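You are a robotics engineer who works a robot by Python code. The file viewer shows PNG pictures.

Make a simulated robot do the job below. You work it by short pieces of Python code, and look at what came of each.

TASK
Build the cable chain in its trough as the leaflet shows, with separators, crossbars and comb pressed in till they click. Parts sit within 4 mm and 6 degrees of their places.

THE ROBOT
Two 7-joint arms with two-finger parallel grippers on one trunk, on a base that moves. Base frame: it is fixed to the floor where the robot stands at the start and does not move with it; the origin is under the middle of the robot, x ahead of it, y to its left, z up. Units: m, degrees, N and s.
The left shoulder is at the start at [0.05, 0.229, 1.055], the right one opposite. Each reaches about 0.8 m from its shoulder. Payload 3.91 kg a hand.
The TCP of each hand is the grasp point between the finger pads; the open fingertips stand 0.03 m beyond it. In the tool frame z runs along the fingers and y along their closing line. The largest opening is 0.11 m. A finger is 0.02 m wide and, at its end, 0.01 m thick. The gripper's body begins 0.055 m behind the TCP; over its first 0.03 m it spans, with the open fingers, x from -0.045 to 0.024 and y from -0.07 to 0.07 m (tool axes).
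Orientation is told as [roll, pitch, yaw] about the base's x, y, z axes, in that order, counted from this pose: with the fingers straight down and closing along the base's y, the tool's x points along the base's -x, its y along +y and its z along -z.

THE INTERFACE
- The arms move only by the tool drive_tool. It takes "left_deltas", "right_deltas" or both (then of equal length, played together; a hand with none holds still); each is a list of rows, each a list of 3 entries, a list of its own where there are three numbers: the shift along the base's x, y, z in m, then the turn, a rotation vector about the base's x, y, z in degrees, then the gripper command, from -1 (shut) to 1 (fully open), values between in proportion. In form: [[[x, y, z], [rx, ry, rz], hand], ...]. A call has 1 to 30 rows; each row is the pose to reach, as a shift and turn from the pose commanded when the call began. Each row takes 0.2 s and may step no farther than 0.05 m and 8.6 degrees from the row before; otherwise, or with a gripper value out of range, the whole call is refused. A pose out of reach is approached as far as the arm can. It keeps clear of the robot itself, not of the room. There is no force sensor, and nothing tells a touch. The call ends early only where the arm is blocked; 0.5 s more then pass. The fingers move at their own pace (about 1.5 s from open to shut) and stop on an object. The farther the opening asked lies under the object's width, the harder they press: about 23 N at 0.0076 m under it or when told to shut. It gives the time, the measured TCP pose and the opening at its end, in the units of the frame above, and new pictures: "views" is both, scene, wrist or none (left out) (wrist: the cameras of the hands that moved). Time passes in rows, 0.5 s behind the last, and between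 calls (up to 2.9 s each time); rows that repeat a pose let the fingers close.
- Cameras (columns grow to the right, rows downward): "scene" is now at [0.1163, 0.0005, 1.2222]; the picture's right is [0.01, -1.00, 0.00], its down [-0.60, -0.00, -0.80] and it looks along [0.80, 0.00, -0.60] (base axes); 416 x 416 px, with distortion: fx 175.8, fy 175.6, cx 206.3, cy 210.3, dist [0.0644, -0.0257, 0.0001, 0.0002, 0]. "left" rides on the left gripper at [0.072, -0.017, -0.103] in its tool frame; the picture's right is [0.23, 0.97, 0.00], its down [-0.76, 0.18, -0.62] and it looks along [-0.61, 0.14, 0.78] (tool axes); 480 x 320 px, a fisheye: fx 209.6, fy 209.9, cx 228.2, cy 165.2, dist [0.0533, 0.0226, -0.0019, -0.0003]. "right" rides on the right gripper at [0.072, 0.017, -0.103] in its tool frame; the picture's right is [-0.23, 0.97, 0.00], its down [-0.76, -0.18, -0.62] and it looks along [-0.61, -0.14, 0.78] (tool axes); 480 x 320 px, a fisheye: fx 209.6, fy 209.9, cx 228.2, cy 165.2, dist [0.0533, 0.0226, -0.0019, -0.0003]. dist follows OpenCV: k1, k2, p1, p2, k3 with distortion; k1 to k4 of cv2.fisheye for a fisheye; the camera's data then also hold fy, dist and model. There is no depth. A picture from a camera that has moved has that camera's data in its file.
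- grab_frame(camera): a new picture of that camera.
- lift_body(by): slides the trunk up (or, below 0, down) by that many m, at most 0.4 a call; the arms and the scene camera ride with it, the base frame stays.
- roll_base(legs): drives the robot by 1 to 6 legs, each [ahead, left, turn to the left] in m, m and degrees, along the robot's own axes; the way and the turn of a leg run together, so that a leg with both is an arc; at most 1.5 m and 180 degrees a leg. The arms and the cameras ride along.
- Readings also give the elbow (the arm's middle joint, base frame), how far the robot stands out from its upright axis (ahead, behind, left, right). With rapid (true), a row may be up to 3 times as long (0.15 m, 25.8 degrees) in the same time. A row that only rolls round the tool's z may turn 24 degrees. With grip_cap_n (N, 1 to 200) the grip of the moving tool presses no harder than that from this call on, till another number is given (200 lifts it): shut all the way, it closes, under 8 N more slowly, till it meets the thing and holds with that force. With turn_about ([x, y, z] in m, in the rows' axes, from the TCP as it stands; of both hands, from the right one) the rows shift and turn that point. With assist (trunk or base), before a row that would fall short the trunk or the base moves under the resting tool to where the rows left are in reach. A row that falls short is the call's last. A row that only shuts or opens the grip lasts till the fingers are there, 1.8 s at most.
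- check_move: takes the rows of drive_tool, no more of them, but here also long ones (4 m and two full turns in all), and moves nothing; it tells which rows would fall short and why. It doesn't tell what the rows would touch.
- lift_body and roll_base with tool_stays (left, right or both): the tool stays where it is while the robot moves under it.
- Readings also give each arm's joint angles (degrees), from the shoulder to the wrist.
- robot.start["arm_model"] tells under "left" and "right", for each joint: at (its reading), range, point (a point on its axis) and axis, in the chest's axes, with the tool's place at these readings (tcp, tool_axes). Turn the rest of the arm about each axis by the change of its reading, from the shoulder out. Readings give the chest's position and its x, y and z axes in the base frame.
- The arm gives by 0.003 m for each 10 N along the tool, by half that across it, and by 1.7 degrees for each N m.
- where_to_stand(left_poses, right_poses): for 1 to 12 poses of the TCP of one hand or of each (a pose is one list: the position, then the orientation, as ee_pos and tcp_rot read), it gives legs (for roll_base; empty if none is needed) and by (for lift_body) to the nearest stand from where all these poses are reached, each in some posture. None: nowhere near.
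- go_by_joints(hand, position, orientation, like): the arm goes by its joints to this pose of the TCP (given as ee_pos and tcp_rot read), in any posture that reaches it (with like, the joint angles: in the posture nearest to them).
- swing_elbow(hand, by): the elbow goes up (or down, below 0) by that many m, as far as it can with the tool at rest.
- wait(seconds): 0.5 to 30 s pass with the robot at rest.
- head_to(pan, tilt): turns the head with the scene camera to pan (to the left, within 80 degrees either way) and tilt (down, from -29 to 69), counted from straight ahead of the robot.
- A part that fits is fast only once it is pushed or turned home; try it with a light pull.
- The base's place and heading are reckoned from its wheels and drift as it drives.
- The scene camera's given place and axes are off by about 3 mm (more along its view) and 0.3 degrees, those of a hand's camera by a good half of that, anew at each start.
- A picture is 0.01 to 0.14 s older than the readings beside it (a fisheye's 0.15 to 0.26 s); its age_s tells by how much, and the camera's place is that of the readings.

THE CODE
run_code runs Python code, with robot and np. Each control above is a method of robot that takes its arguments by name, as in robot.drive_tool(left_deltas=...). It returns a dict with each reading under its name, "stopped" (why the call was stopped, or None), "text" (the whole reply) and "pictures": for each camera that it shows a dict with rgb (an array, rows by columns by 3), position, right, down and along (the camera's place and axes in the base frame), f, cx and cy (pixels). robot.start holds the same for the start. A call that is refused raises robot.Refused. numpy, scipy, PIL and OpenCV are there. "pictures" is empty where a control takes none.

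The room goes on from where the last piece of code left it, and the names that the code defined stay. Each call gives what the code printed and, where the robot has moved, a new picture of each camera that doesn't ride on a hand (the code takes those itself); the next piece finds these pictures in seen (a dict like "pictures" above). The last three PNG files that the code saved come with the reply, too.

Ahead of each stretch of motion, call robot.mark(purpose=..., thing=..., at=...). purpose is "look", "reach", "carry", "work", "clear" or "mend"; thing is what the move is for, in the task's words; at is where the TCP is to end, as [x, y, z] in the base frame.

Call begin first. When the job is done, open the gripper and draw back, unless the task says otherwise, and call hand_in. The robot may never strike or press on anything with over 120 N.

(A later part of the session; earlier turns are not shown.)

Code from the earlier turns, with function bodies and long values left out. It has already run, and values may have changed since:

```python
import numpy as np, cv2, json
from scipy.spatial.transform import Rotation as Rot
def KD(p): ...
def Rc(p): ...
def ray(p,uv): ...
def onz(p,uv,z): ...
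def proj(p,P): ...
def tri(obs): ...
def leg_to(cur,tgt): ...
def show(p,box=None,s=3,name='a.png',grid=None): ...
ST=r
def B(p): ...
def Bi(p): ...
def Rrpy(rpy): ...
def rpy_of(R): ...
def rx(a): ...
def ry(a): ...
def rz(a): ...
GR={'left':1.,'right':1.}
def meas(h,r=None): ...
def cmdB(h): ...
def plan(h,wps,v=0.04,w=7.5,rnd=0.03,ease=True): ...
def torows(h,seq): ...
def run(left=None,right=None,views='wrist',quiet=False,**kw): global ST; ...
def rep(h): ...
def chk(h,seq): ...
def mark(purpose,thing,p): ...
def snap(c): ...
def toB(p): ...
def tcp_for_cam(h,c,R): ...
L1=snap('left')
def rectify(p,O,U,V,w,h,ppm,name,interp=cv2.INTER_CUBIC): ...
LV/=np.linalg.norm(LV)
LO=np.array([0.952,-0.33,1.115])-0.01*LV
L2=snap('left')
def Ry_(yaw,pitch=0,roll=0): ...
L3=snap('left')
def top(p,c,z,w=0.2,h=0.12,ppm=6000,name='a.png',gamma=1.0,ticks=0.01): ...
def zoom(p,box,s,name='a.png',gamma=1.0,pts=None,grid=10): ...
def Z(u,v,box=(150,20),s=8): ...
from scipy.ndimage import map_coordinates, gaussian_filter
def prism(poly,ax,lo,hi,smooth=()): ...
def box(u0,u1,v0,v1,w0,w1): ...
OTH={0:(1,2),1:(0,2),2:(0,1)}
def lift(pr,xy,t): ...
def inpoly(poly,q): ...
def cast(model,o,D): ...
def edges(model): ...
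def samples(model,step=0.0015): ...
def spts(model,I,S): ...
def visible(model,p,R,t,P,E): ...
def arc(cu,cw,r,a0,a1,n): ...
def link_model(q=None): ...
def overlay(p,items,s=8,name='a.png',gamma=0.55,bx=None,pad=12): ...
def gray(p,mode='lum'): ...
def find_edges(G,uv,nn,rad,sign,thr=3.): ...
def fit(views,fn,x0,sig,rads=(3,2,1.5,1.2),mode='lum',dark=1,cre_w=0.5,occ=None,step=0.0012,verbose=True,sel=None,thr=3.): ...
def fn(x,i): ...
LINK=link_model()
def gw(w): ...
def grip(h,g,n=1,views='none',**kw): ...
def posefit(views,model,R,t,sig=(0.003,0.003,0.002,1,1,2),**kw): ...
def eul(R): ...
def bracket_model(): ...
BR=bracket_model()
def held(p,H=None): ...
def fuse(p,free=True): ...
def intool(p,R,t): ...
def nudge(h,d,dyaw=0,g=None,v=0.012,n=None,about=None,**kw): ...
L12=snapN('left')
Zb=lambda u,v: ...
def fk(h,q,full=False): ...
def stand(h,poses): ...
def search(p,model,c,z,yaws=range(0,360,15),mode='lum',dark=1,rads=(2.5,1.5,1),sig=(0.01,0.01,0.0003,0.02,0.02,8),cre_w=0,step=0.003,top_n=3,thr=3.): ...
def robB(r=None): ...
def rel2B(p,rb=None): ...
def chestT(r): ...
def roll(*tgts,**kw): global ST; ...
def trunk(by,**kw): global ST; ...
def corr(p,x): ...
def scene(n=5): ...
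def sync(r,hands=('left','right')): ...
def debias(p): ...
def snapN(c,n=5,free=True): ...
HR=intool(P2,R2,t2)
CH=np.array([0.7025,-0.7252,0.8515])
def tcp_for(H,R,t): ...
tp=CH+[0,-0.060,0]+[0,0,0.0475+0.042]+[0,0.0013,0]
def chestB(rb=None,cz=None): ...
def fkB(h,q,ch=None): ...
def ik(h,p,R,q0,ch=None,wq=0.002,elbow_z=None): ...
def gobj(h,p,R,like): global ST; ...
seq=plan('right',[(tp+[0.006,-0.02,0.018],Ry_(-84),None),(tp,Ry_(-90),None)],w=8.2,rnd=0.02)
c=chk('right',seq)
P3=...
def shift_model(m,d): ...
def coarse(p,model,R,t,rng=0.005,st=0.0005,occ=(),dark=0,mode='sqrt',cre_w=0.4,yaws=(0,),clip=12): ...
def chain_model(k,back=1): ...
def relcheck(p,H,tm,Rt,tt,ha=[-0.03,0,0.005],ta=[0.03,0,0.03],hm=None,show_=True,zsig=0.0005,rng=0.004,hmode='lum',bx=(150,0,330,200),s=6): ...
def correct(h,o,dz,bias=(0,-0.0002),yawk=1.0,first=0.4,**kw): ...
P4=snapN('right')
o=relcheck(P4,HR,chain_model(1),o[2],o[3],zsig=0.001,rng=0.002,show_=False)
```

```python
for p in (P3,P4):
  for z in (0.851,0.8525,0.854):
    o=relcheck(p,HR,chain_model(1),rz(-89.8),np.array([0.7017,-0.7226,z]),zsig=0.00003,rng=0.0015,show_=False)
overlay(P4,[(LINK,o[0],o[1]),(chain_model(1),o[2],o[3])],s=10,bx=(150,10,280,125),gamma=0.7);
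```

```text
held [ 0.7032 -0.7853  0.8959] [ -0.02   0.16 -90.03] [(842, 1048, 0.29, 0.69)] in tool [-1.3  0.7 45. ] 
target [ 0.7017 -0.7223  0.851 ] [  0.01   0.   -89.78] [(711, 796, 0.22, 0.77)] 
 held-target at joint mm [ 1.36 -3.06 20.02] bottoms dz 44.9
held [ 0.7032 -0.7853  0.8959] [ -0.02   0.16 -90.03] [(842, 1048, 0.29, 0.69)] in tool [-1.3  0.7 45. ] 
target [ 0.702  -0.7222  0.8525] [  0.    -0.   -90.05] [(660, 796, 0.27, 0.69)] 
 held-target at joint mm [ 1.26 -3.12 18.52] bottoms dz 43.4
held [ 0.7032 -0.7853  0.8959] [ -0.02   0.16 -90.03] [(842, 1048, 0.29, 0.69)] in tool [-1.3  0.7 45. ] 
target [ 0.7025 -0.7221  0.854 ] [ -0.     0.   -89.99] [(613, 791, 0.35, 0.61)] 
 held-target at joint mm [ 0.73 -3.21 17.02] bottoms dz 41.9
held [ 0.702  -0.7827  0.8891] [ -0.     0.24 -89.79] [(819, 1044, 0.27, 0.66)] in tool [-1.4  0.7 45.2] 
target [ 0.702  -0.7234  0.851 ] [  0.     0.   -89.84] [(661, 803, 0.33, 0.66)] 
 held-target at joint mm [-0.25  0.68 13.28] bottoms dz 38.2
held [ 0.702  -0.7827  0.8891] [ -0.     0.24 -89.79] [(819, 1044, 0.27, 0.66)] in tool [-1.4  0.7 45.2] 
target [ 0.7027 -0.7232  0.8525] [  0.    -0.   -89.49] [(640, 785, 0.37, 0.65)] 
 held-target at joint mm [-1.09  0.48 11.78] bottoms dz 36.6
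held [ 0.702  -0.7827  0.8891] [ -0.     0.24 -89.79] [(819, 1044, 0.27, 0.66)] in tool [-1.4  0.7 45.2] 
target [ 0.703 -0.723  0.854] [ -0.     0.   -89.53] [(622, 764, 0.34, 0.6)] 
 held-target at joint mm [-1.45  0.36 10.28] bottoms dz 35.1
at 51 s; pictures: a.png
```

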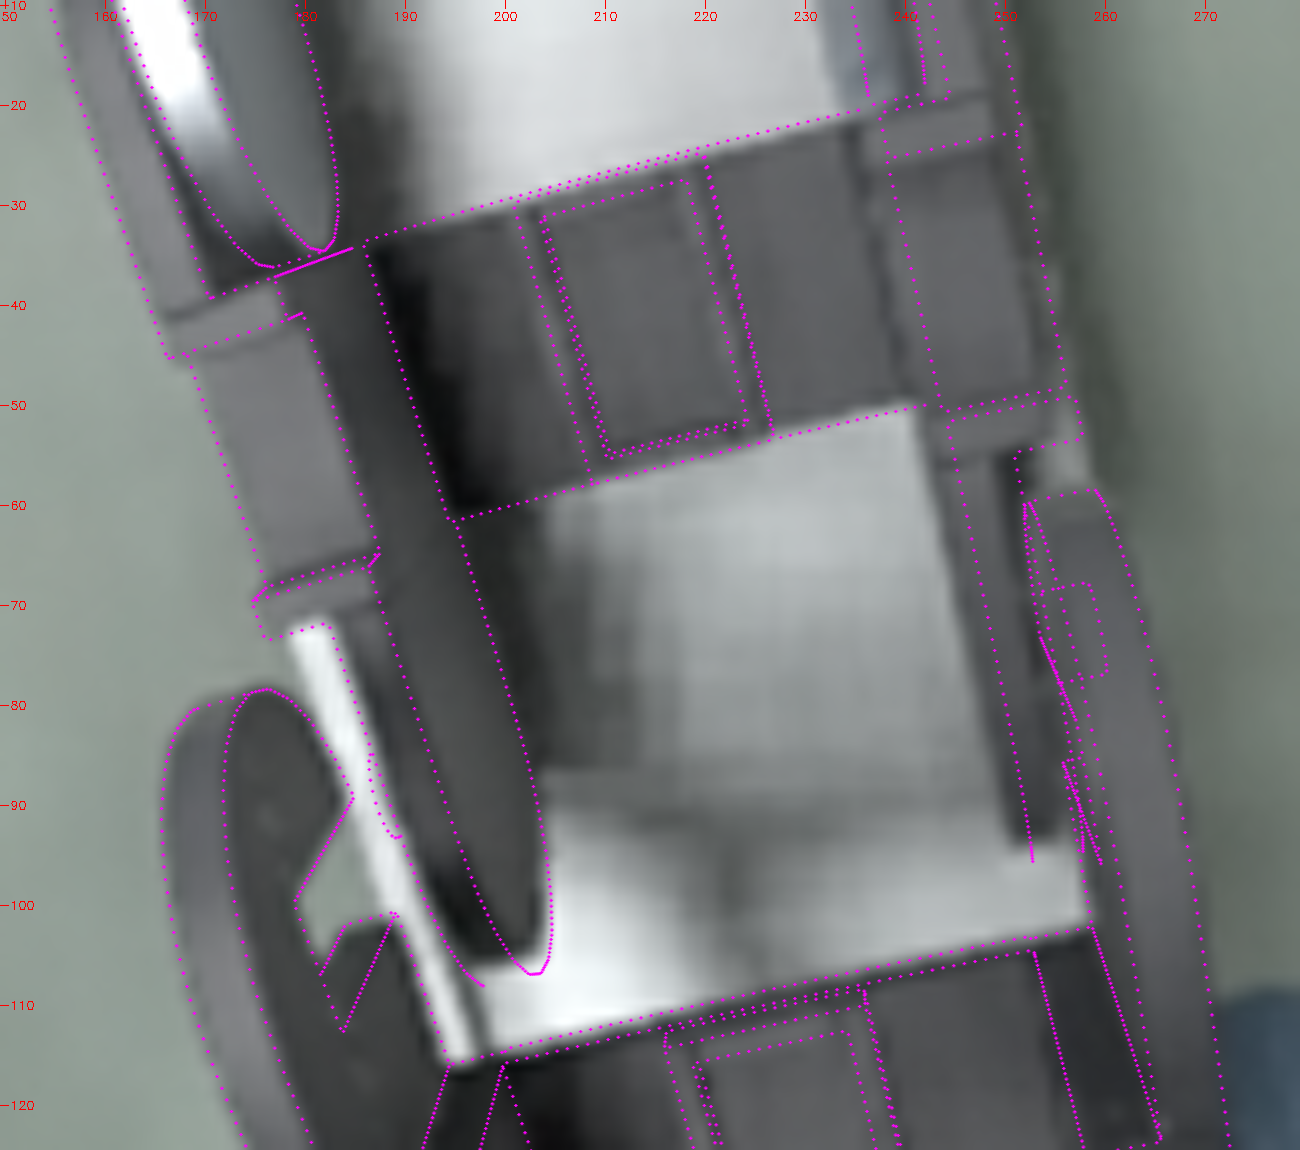

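```python
o=relcheck(P4,HR,chain_model(1),rz(-89.7),np.array([0.7016,-0.7236,0.849]),zsig=0.003,rng=0,show_=False)
correct('right',o,[0.002,0.006,0.011],yawk=0.5)
P5=snapN('right')
o=relcheck(P5,HR,chain_model(1),o[2],o[3],zsig=0.003,rng=0.002,bx=(130,0,310,200))
```

```text
held [ 0.702  -0.7827  0.8891] [ -0.     0.24 -89.79] [(819, 1044, 0.27, 0.66)] in tool [-1.4  0.7 45.2] 
target [ 0.7016 -0.7236  0.8485] [  0.01   0.   -89.4 ] [(738, 810, 0.23, 0.77)] 
 held-target at joint mm [-0.06  0.95 15.83] bottoms dz 40.7
right t 52.3 pos [ 0.7021 -0.7831  0.9235] rpy [ -0.3   0.1 -89.8] err mm [ 0.7 -0.8  0.4] rot err [ 0.1  0.3 -0.3] w 0.0577 q [124.0, 20.8, -112.6, 117.5, -64.3, 68.7, 30.5] elb [ 0.832 -1.037  1.215]
held [ 0.7022 -0.7849  0.8782] [ -0.08   0.26 -89.83] [(841, 1030, 0.27, 0.69)] in tool [-1.4  0.7 45.2] 
target [ 0.7015 -0.7251  0.8495] [  0.01   0.   -89.34] [(716, 785, 0.23, 0.77)] 
 held-target at joint mm [0.35 0.14 3.89] bottoms dz 28.8
at 52 s; pictures: scene, a.png
```

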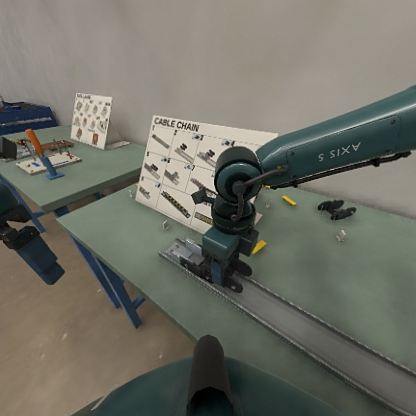

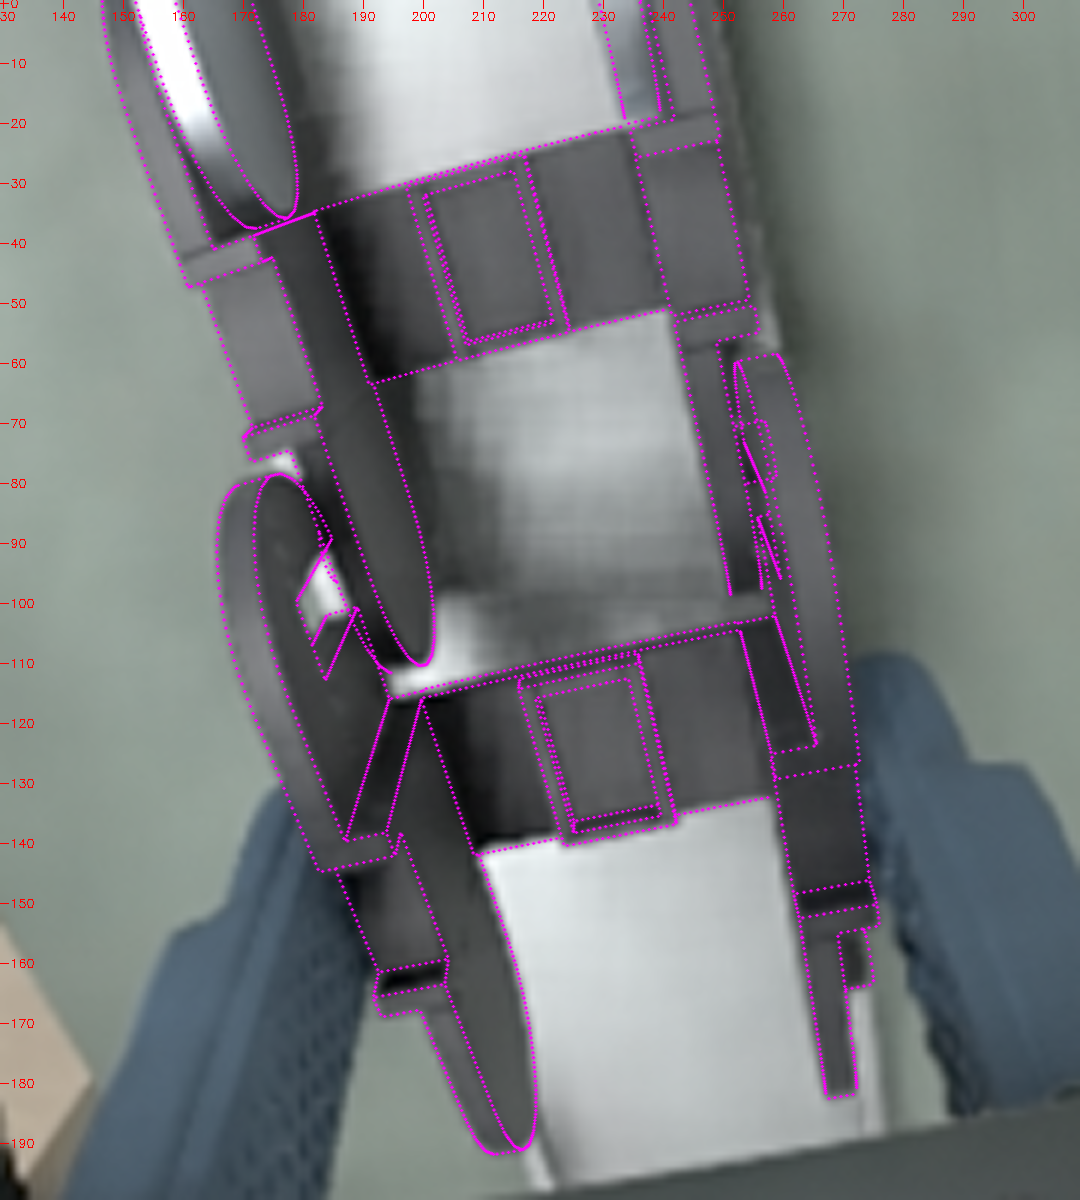

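```python
correct('right',o,[0.003,0.009,0.016,0.022,0.027,0.030,0.031],yawk=0.5)
P6=snapN('right',free=False)
o=relcheck(P6,HR,chain_model(1),o[2],o[3],zsig=0.003,rng=0.002,bx=(130,0,310,200),ha=[-0.03,0,0.0175],ta=[0.03,0,0.0175])
zoom(P6,(130,0,310,200),6,'b.png',0.7);
```

```text
right t 53.8 pos [ 0.7011 -0.7825  0.8984] rpy [ -0.1   0.2 -89.3] err mm [-0.2  0.6  6.2] rot err [ 0.2  0.1 -0. ] w 0.0577 q [121.4, 19.7, -114.7, 118.2, -68.1, 66.0, 31.8] elb [ 0.833 -1.026  1.203]
held [ 0.7013 -0.784   0.8529] [ -0.11   0.48 -89.27] [(636, 804, 0.28, 0.67)] in tool [-1.5  0.6 45.3] 
target [ 0.7008 -0.7237  0.853 ] [  0.01   0.   -89.62] [(684, 771, 0.31, 0.72)] 
 held-target at joint mm [-0.11 -0.4   0.2 ] bottoms dz -0.0
at 54 s; pictures: scene, a.png, b.png
```

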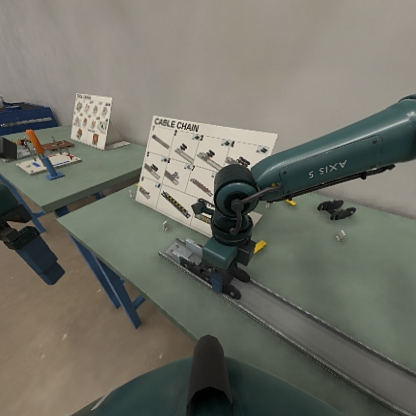

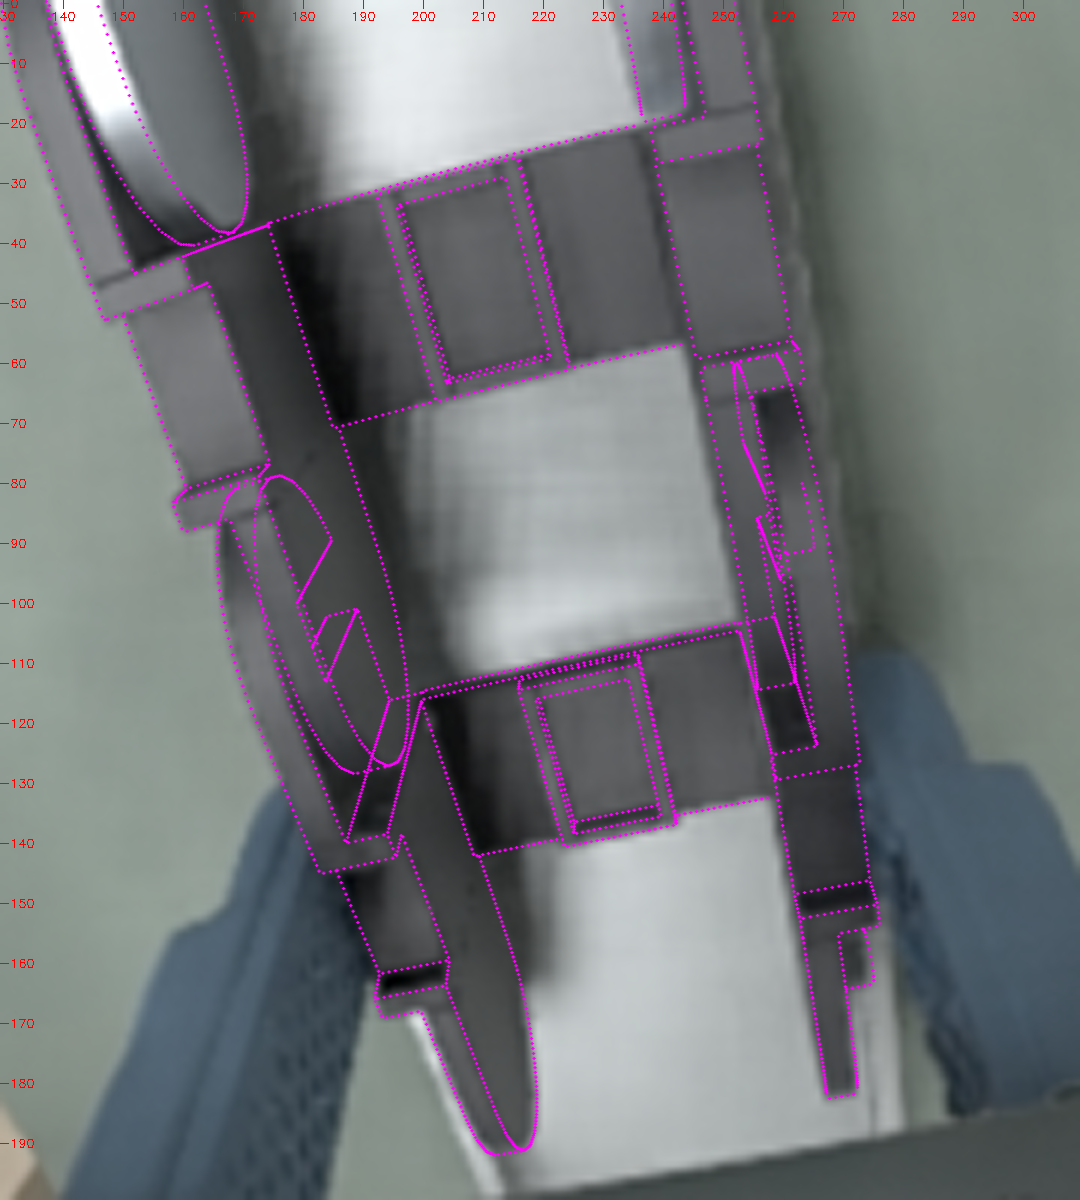

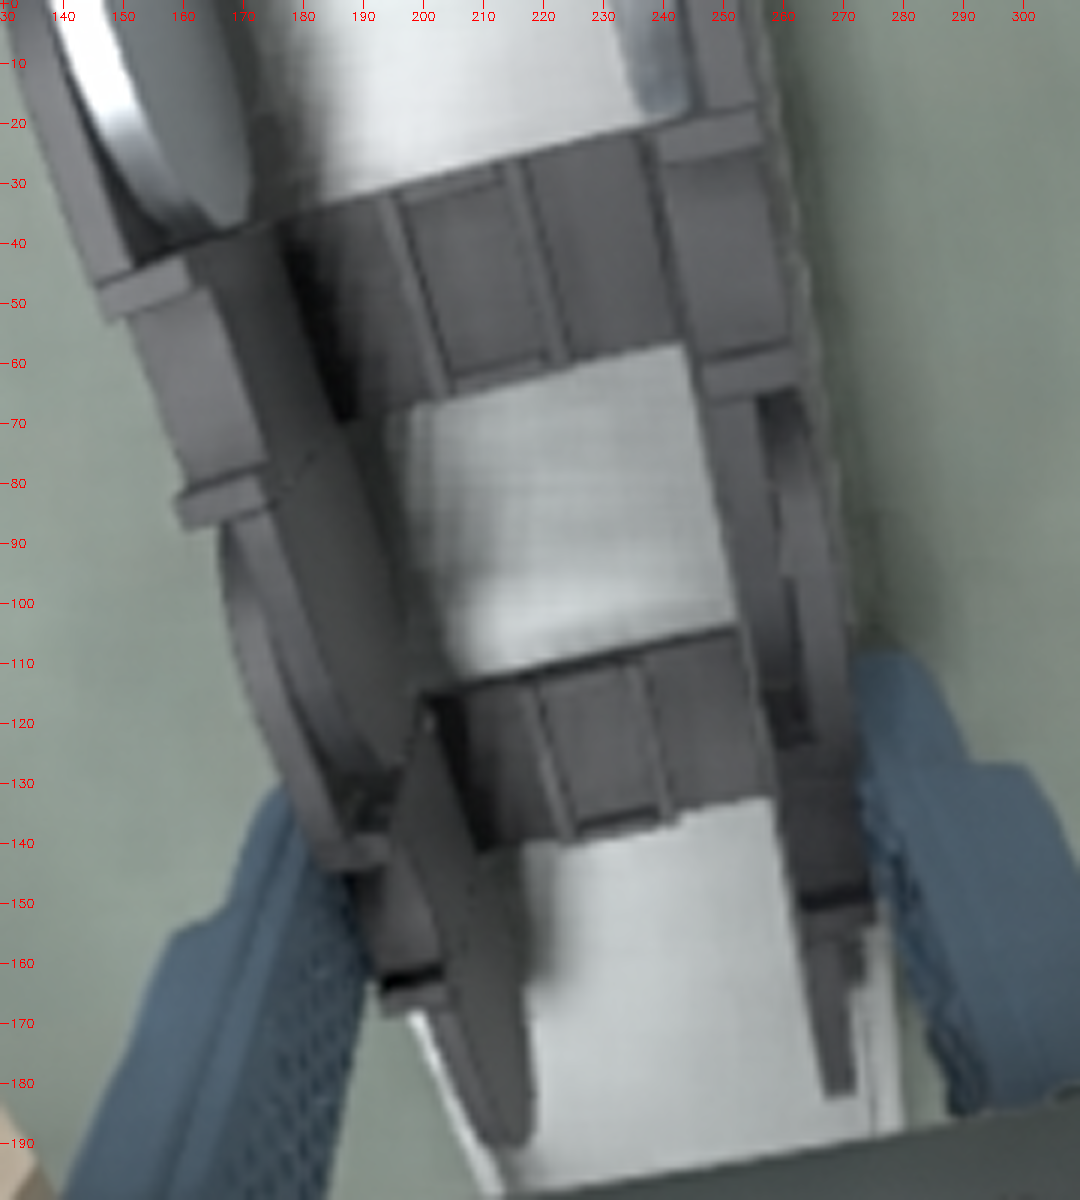

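```python
def release(h,w,up=None):
    p,R=cmdB(h); z=meas(h)[0][2]; p=np.array([p[0],p[1],max(p[2],z-0.0007)])
    run(**{h:[(p,R,GR[h]),(p,R,gw(w))]},views='none',quiet=True); return p,R
mark('clear','link 2',[0.701,-0.783,0.95])
p,R=release('right',0.076)
mark('reach','link 3',[1.130,-0.954,0.895])
seq=plan('right',[(p+[0,0,0.045],R,gw(0.078)),([0.76,-0.85,0.97],Ry_(-80),gw(0.085)),([1.10,-0.95,0.955],Ry_(-42),gw(0.09)),([1.128,-0.954,0.925],Ry_(-39),gw(0.09))],rnd=0.02,v=0.045)
c=chk('right',seq)
if 'every row' in c['text']:
    run(right=seq,views='none')
    P1=snapN('right')
    Rk,tk=coarse(P1,LINK,rz(-39),np.array([1.129,-0.954,0.8495]),0.006,0.001,dark=1)
    Rk,tk=posefit(P1,LINK,Rk,tk,sig=(0.004,0.004,0.002,0.3,0.3,2),rads=(2,1.2,1),cre_w=0.3);print(tk,eul(Rk))
    overlay(P1,[(LINK,Rk,tk)],s=6); zoom(P1,(0,0,480,320),2.5,'b.png',0.8,grid=20)
```

```text
every row is in reach
right t 58.0 pos [ 1.1271 -0.9542  0.9251] rpy [ -0.2   0.  -38.8] err mm [-0.9 -0.2  0.1] rot err [-0.2  0.1  0.2] w 0.0903 q [105.7, 41.2, -113.1, 46.0, -72.8, 89.4, -103.6] elb [ 0.876 -1.12   1.114]
fit (used, of, median px, good share) [(873, 1111, 0.24, 0.68)]
[ 1.1306 -0.9525  0.8501] [ -0.1163  -0.013  -39.6927]
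at 58 s; pictures: scene, a.png, b.png
```

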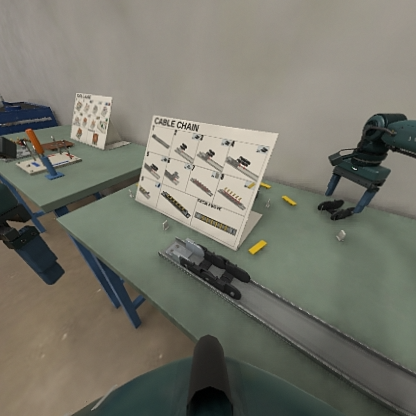

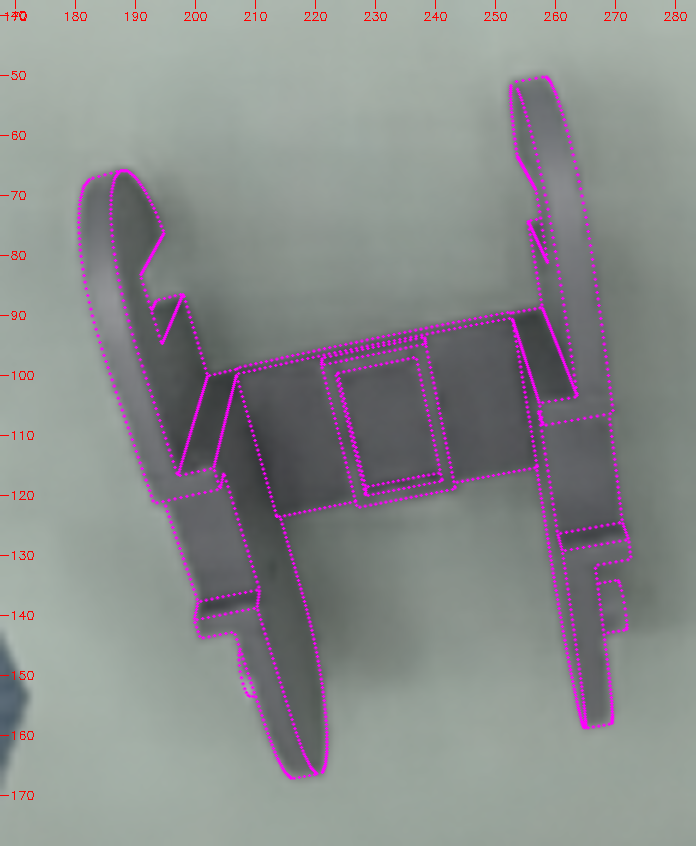

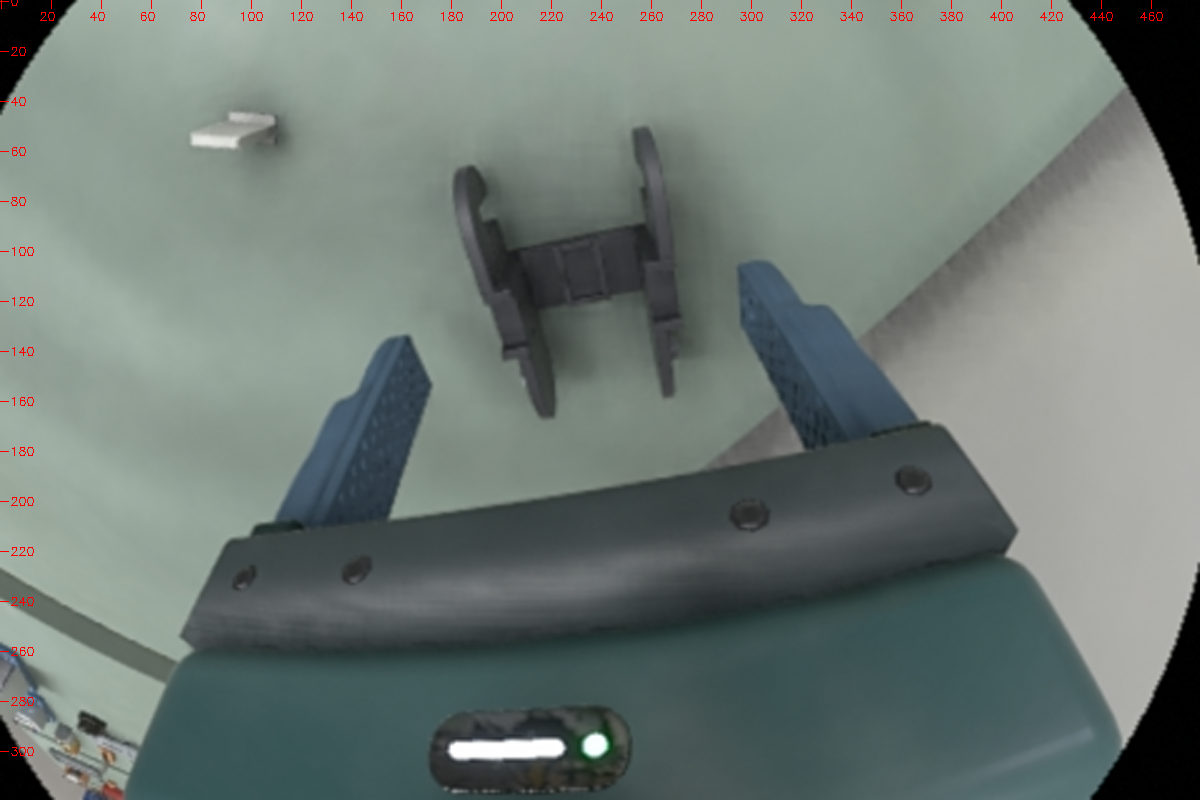

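```python
PC=P1
print('back edge',onz(P1,[[448,35],[345,128],[285,184]],0.849))
YOFF={'left':-0.0003,'right':0.0008}
def grasp(h,P,Rk,tk,z,w_open,w_close,flip=False,xoff=0.,v=0.015,**kw):
    """centre the tool on the part seen in P, go down to TCP height z and close"""
    p,R=cmdB(h); dy=(eul(Rk)[2]-rpy_of(P['R'])[2]+90)%180-90; Rt=rz(dy)@R
    d=tk-Rt@np.array([xoff,YOFF[h],0])-P['tcp']; tgt=np.array([p[0]+d[0],p[1]+d[1],z+p[2]-P['tcp'][2]])
    seq=plan(h,[(tgt,Rt,gw(w_open))],v=v); seq+=[(tgt,Rt,max(-1,gw(w_close)))]
    return run(**{h:seq},views='none',**kw)
grasp('right',P1,Rk,tk,0.8945,0.075,0.045,xoff=-0.001)
P2=snapN('right')
R2,t2=posefit(P2,LINK,Rk,tk,sig=(0.003,0.003,0.002,0.3,0.5,1),cre_w=0.3);HR=intool(P2,R2,t2);print(t2,HR[1],eul(HR[0]))
CH2=np.array([0.7013,-0.784,0.853])
tp=np.array([0.7013,-0.784-0.060,0.8985+0.040])-Ry_(-89.6)@np.array([HR[1][0],HR[1][1],0])
p,R=cmdB('right')
seq=plan('right',[(p+[-0.01,0,0.045],Ry_(-41),None),([0.95,-0.90,0.965],Ry_(-62),None),(tp+[0.015,-0.008,0.016],Ry_(-88),None),(tp,Ry_(-89.6),None)],rnd=0.02,v=0.045)
c=chk('right',seq)
if 'every row' in c['text'] and abs(ST['right_gripper_width']-0.0577)<0.001:
    mark('carry','link 3',tp-[0,0,0.04])
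    run(right=seq,views='none')
    P3=snapN('right')
    o=relcheck(P3,HR,chain_model(2),rz(-89.6),CH2-[0,0,0.002],zsig=0.002,bx=(130,0,310,200))
```

```text
back edge [[ 1.2404 -0.7439  0.849 ]
 [ 1.2355 -0.8949  0.849 ]
 [ 1.2418 -0.9898  0.849 ]]
right t 59.7 pos [ 1.1308 -0.9528  0.8942] rpy [ -0.2   0.  -40. ] err mm [ 1.3 -0.8 -0.1] rot err [-0.2  0.1 -0.1] w 0.0576 q [102.2, 40.9, -112.9, 45.7, -73.0, 86.1, -102.6] elb [ 0.883 -1.119  1.098]
fit (used, of, median px, good share) [(837, 1045, 0.3, 0.65)]
[ 1.1307 -0.9528  0.8503] [-0.0008  0.0008  0.0437] [-179.9346    0.0216 -179.9707]
every row is in reach
right t 62.7 pos [ 0.6996 -0.8416  0.9383] rpy [ -0.1  -0.4 -89.6] err mm [-0.8  1.7 -0.2] rot err [-0.4  0.1 -0. ] w 0.0576 q [127.6, 31.1, -111.3, 128.5, -63.9, 71.5, 31.8] elb [ 0.839 -1.092  1.216]
held [ 0.7008 -0.843   0.895 ] [ -0.02  -0.1  -89.84] [(856, 1047, 0.29, 0.67)] in tool [-0.6  0.8 43.5] 
target [ 0.6976 -0.7827  0.8483] [ -0.    -0.01 -90.  ] [(719, 818, 0.25, 0.75)] 
 held-target at joint mm [ 3.08 -0.28 21.66] bottoms dz 46.7
at 63 s; pictures: scene, a.png
```

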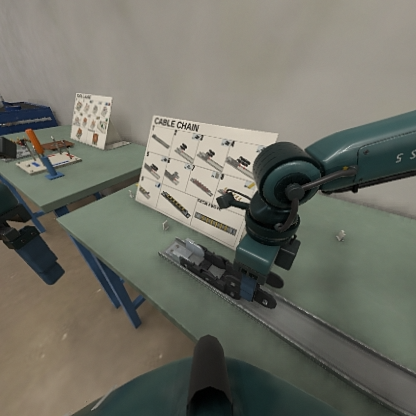

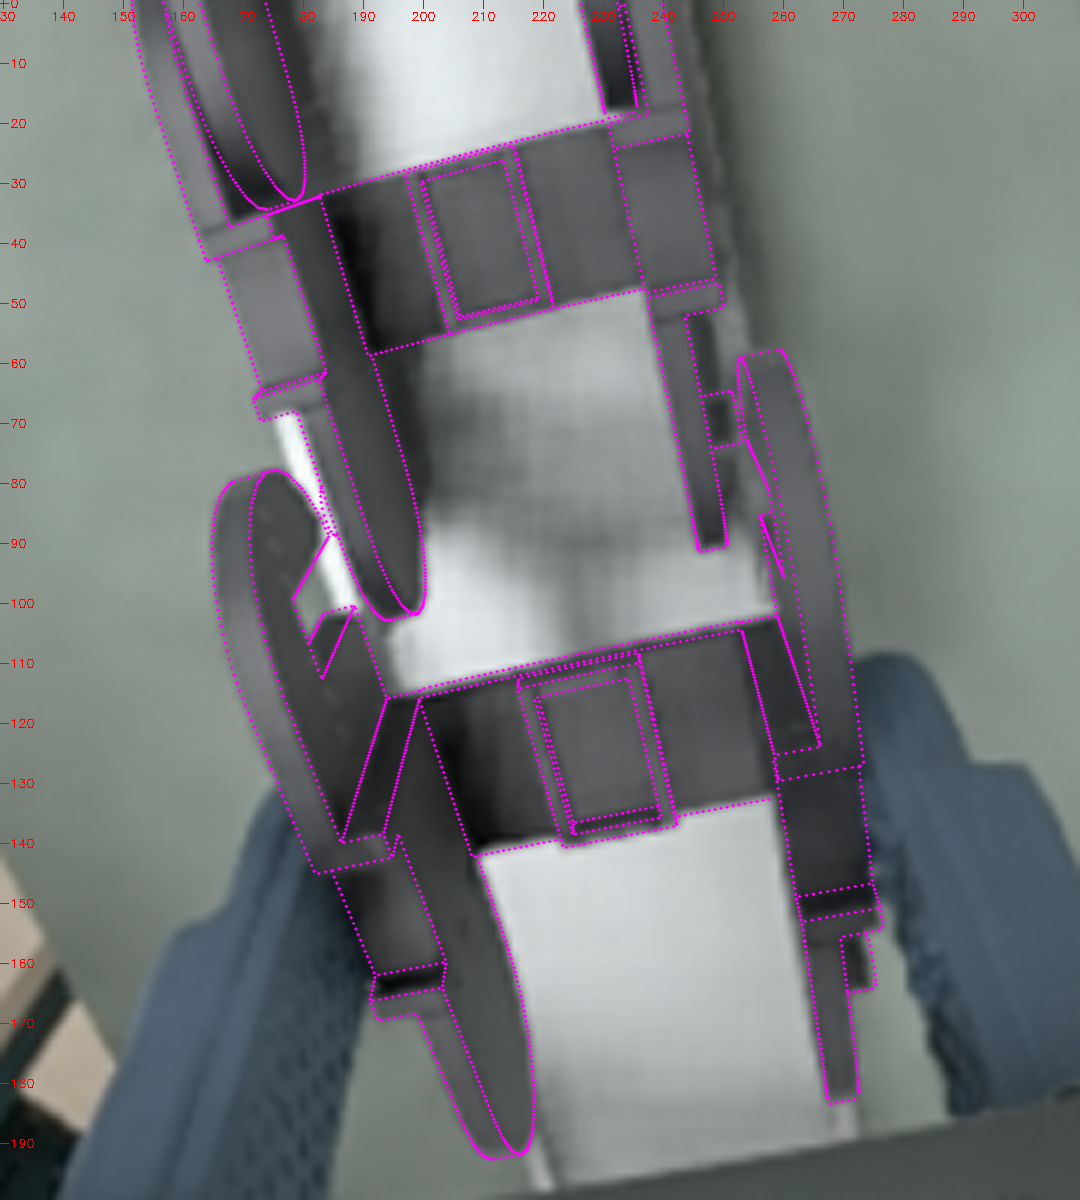

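```python
r=robot.grab_frame(camera='right'); print({k:v for k,v in r['pictures']['right'].items() if k in('position','age_s')},P3['age_s'],B(P3['raw'][0]))
P3b=snapN('right')
print(np.abs(P3b['f32']-P3['f32']).mean())
o=relcheck(P3b,HR,chain_model(2),rz(-89.6),CH2-[0,0,0.002],zsig=0.002,bx=(130,0,310,200),show_=False)
```

```text
{'position': array([ 0.8846, -0.568 ,  1.0412]), 'age_s': 0.235} 0.235 [ 0.8846 -0.568   1.0412]
2.0848608
held [ 0.7008 -0.843   0.895 ] [ -0.06  -0.1  -89.84] [(857, 1048, 0.3, 0.68)] in tool [-0.6  0.8 43.5] 
target [ 0.6976 -0.7827  0.8483] [ -0.    -0.01 -89.99] [(717, 818, 0.25, 0.76)] 
 held-target at joint mm [ 3.06 -0.28 21.65] bottoms dz 46.7
at 63 s; pictures: none, as the robot has not moved
```

```python
def settle(s=0.5):
    global ST
    ST=robot.wait(seconds=s); return ST
settle(); rep('right')
P3b=snapN('right')
o=relcheck(P3b,HR,chain_model(2),rz(-89.6),CH2-[0,0,0.002],zsig=0.002,bx=(130,0,310,200),show_=False)
```

```text
right t 63.2 pos [ 0.702  -0.8422  0.9389] rpy [ -0.2  -0.4 -89.6] err mm [1.7 0.7 0.4] rot err [-0.4  0.2 -0. ] w 0.0576 q [127.6, 31.2, -111.3, 128.5, -63.9, 71.5, 31.7] elb [ 0.841 -1.093  1.216]
held [ 0.7016 -0.8438  0.8949] [  0.33  -0.28 -89.61] [(837, 1044, 0.29, 0.66)] in tool [-0.8  0.8 43.9] 
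target [ 0.7019 -0.7842  0.8525] [  0.01  -0.   -89.42] [(681, 793, 0.29, 0.71)] 
 held-target at joint mm [-0.88  0.45 17.29] bottoms dz 42.4
at 63 s; pictures: scene
```

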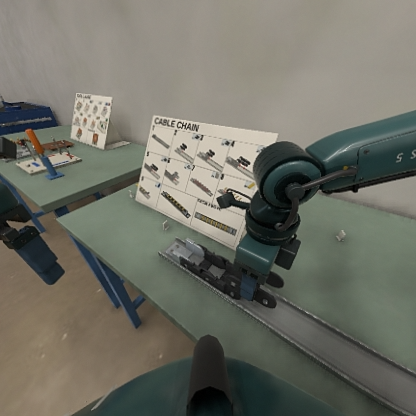

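```python
_plan=plan
def tail(seq):
    """spread the last step over a soft ending, so that a picture behind it is of the resting hand"""
    seq=list(seq)
    if len(seq)<2: return seq+seq
    (p0,Ra,g0),(p1,R1,g1)=seq[-2],seq[-1]
    return seq[:-1]+[(p0+0.95*(p1-p0),Rot.from_rotvec(0.95*Rot.from_matrix(R1@Ra.T).as_rotvec()).as_matrix()@Ra,g1),(p1,R1,g1)]
def plan(*a,soft=True,**k):
    s=_plan(*a,**k); return tail(s) if soft else s
correct('right',o,[0.002,0.007,0.0125,0.013],yawk=0.7)
P5=snapN('right')
o=relcheck(P5,HR,chain_model(2),o[2],o[3],zsig=0.002,rng=0.002,bx=(130,0,310,200),show_=False)
if abs(o[4][0])<0.0007 and abs(o[4][1])<0.001 and o[1][2]-o[3][2]<0.032:
    dz=o[1][2]-o[3][2]
    correct('right',o,[0.003,0.009,0.016,0.022,dz-0.002,dz+0.001,dz+0.002],yawk=0.5)
    P6=snapN('right',free=False)
    o=relcheck(P6,HR,chain_model(2),o[2],o[3],zsig=0.003,rng=0.002,bx=(130,0,310,200),ha=[-0.03,0,0.0175],ta=[0.03,0,0.0175])
```

```text
right t 64.3 pos [ 0.7007 -0.8425  0.9257] rpy [ -0.1  -0.4 -89.6] err mm [-0.8  1.   0.1] rot err [-0.4  0.1 -0.1] w 0.0576 q [126.3, 30.9, -112.6, 129.3, -66.2, 70.0, 32.7] elb [ 0.842 -1.089  1.21 ]
held [ 0.7019 -0.844   0.8815] [  0.17  -0.23 -89.61] [(811, 1021, 0.25, 0.66)] in tool [-0.8  0.7 43.8] 
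target [ 0.7017 -0.7836  0.8512] [  0.01  -0.   -89.39] [(666, 775, 0.25, 0.73)] 
 held-target at joint mm [-0.34 -0.33  5.2 ] bottoms dz 30.3
right t 66.1 pos [ 0.6998 -0.8445  0.8949] rpy [ -0.3   0.1 -89.4] err mm [-2.  -1.3  1.7] rot err [ 0.1  0.3 -0. ] w 0.0578 q [123.4, 29.7, -116.3, 130.5, -71.7, 65.9, 34.6] elb [ 0.846 -1.08   1.202]
held [ 0.7009 -0.8446  0.8527] [  0.19   0.13 -89.37] [(522, 810, 0.35, 0.5)] in tool [-0.4  0.9 42.2] 
target [ 0.7005 -0.7843  0.854 ] [  0.    -0.   -89.39] [(627, 760, 0.28, 0.68)] 
 held-target at joint mm [-0.32 -0.4  -1.19] bottoms dz -1.3
at 66 s; pictures: scene, a.png
```

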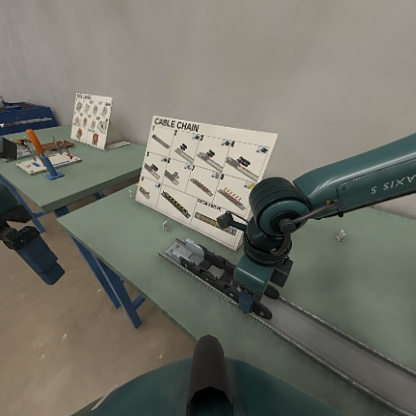

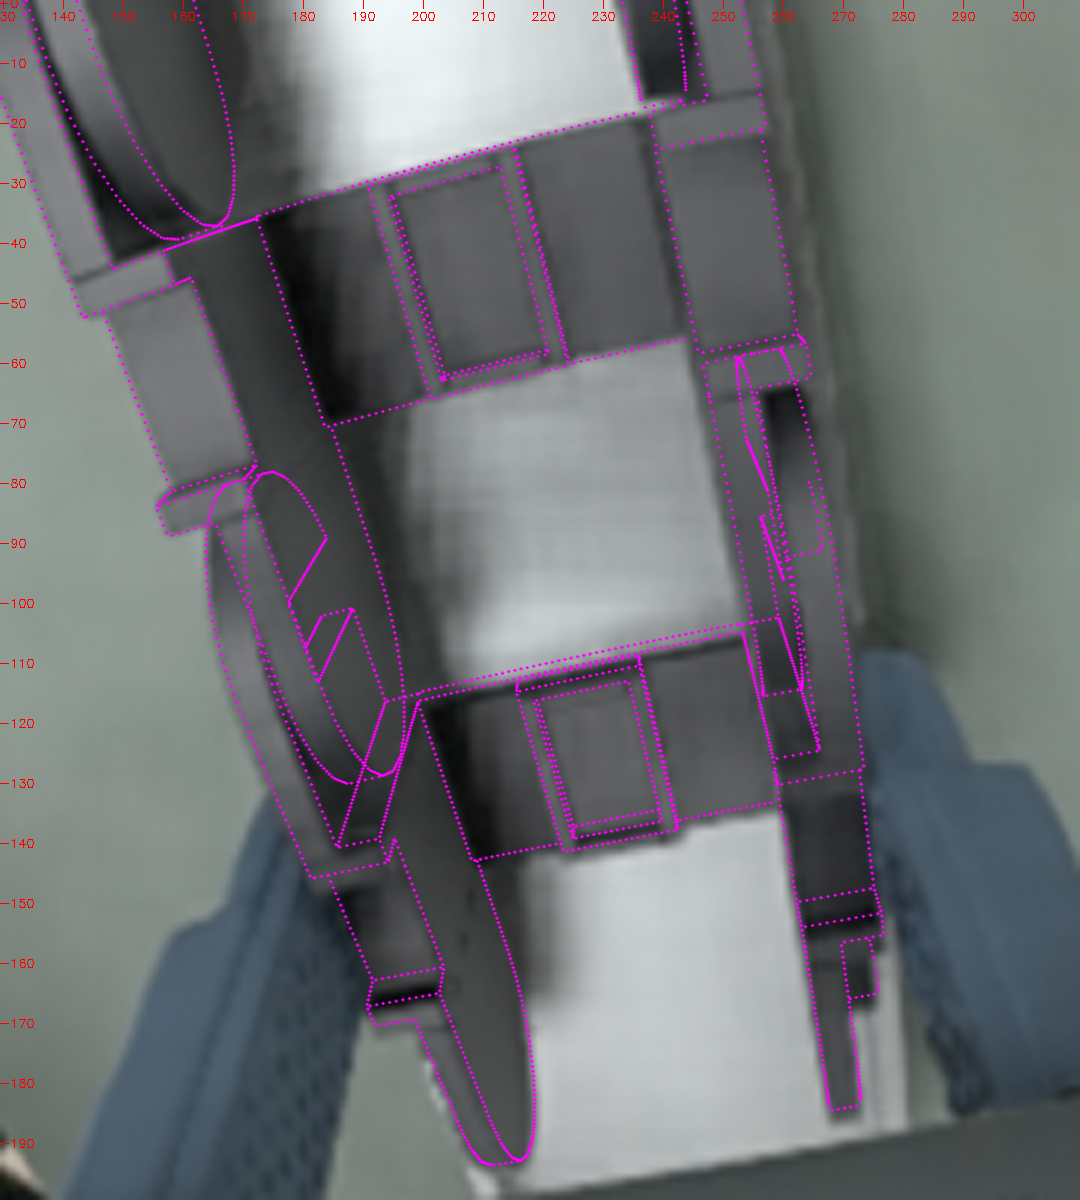

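```python
H2=(HR[0],HR[1]+[0,0,-0.003])
o=relcheck(P6,H2,chain_model(2),o[2],o[3],zsig=0.003,rng=0.002,bx=(130,0,310,200),ha=[-0.03,0,0.0175],ta=[0.03,0,0.0175])
```

```text
held [ 0.7012 -0.8454  0.8543] [  0.9    0.27 -89.48] [(693, 817, 0.29, 0.71)] in tool [-1.2  1.2 40.6] 
target [ 0.7005 -0.7842  0.854 ] [ -0.    -0.01 -89.36] [(633, 760, 0.28, 0.68)] 
 held-target at joint mm [-0.21 -1.2   0.35] bottoms dz 0.2
at 66 s; pictures: a.png
```

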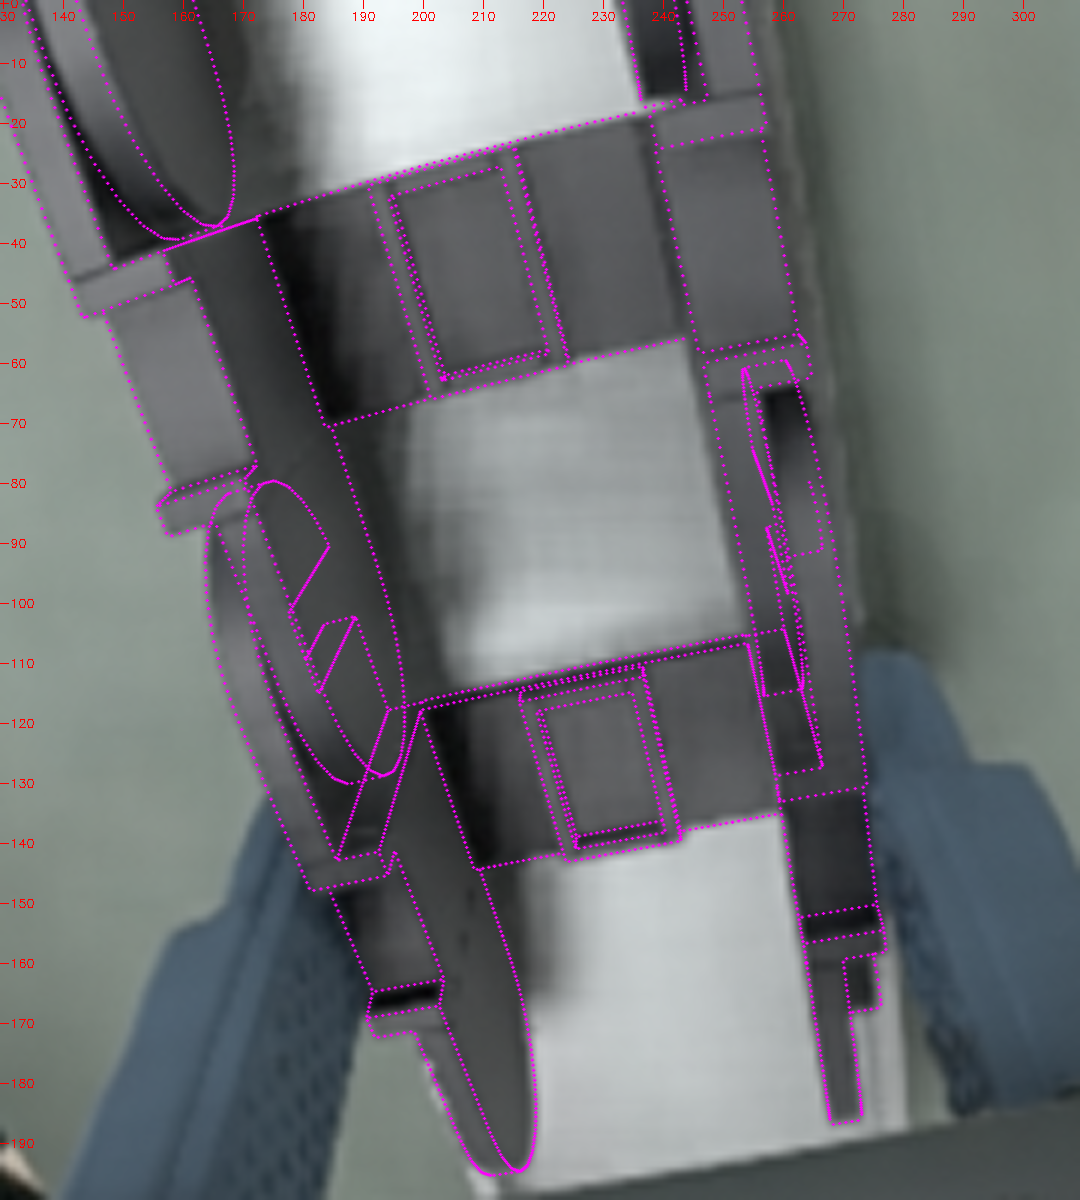

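```python
mark('work','link 3',[0.701,-0.843,0.895])
p,R=cmdB('right'); run(right=[(p+[-0.0004,0.0003,0.0018],R,GR['right'])]*2,views='none')
P7=snapN('right',free=False)
H2=intool(P6,o[0],o[1])
o=relcheck(P7,H2,chain_model(2),o[2],o[3],zsig=0.003,rng=0.002,bx=(130,0,310,200),ha=[-0.03,0,0.0175],ta=[0.03,0,0.0175],show_=False)
im=rectify(L12,LO+0.25*LV+[0,-0.275,0],[0,-1,0],LV,0.16,0.05,9000,'a.png',cv2.INTER_LANCZOS4)
im2=rectify(L2,LO+0.25*LV+[0,-0.275,0],[0,-1,0],LV,0.16,0.05,9000,'b.png',cv2.INTER_LANCZOS4)
```

```text
right t 66.6 pos [ 0.6998 -0.8444  0.895 ] rpy [ -0.3   0.  -89.4] err mm [-1.6 -1.5  0. ] rot err [-0.   0.3 -0. ] w 0.0578 q [123.4, 29.6, -116.3, 130.5, -71.6, 65.9, 34.7] elb [ 0.846 -1.08   1.202]
held [ 0.7013 -0.8452  0.8545] [  1.14   0.3  -89.48] [(687, 816, 0.29, 0.7)] in tool [-1.1  1.3 40.5] 
target [ 0.7003 -0.7842  0.8539] [ -0.    -0.01 -89.48] [(632, 760, 0.28, 0.67)] 
 held-target at joint mm [ 0.09 -1.19  0.71] bottoms dz 0.6
at 67 s; pictures: scene, a.png, b.png
```

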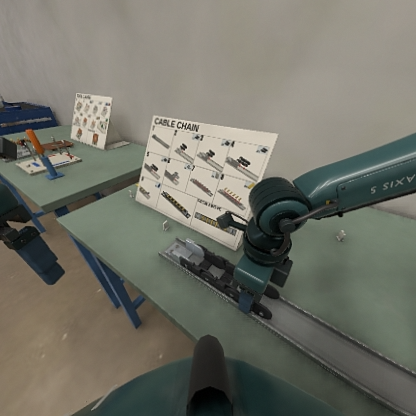

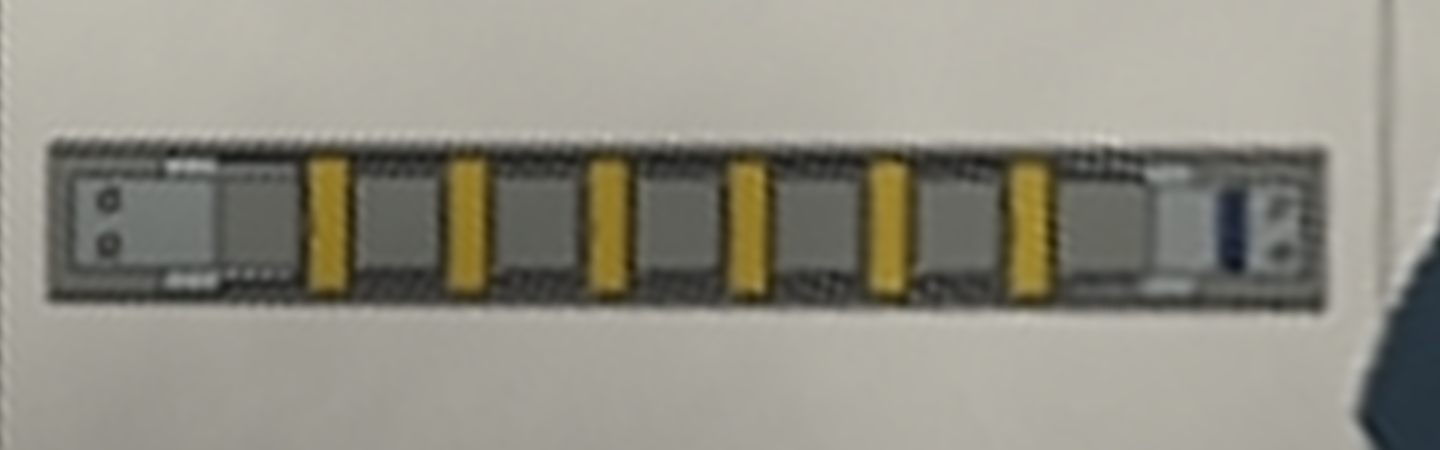

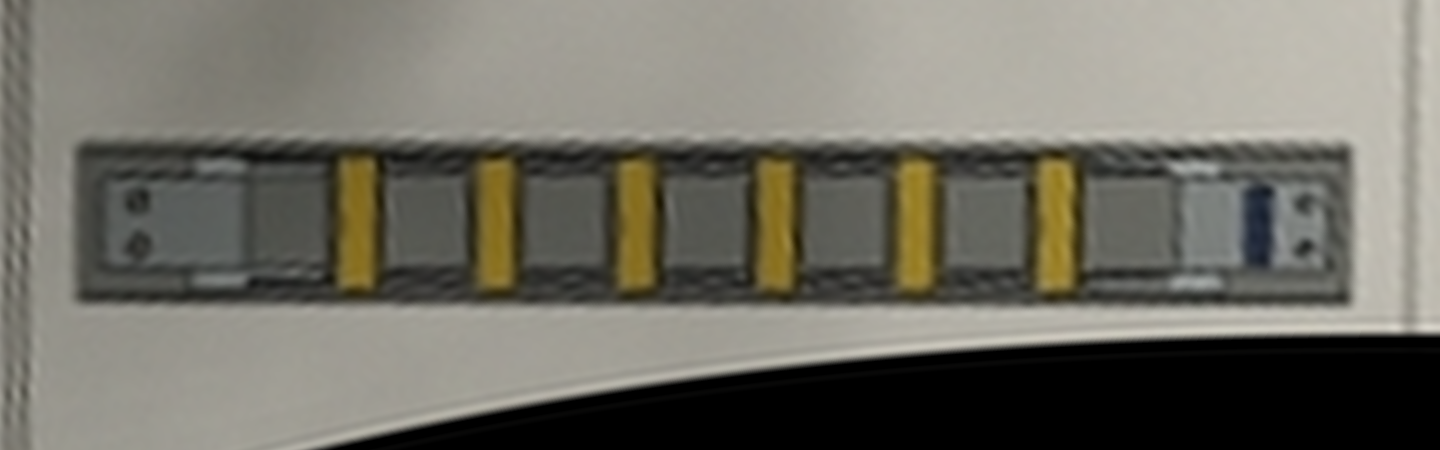

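```python
p,R=cmdB('right'); run(right=[(p+[-0.0003,0.0010,0.0006],R,GR['right'])]*2,views='none')
P7=snapN('right',free=False)
o=relcheck(P7,H2,chain_model(2),o[2],o[3],zsig=0.003,rng=0.002,bx=(130,0,310,200),ha=[-0.03,0,0.0175],ta=[0.03,0,0.0175],show_=False)
def sep_model(q):
    L,T,H,FL,FW,FH=q
    return [prism([[-FW/2,0],[FW/2,0],[FW/2,FH],[-FW/2,FH]],0,-FL/2,FL/2),prism([[-T/2,FH],[T/2,FH],[T/2,H],[-T/2,H]],0,-L/2,L/2)]
zoom(PC,(65,30,125,75),20,'a.png',1.0,grid=5); zoom(L3,(150,115,195,152),24,'b.png',1.0,grid=5)
zoom(L1,(115,8,145,42),30,'c.png',1.0,grid=5);
```

```text
right t 67.3 pos [ 0.7    -0.8423  0.8947] rpy [  0.   -0.2 -89.4] err mm [-1.  -0.4 -0.9] rot err [-0.2 -0.  -0. ] w 0.0578 q [123.5, 29.2, -116.2, 130.3, -71.6, 66.1, 35.0] elb [ 0.845 -1.078  1.199]
held [ 0.7009 -0.844   0.8537] [  1.45   0.1  -89.47] [(677, 798, 0.3, 0.71)] in tool [-1.1  1.3 40.5] 
target [ 0.7    -0.7838  0.8531] [ -0.    -0.01 -89.41] [(633, 772, 0.26, 0.67)] 
 held-target at joint mm [-0.09 -0.22  0.66] bottoms dz 0.6
at 67 s; pictures: scene, a.png, b.png, c.png
```

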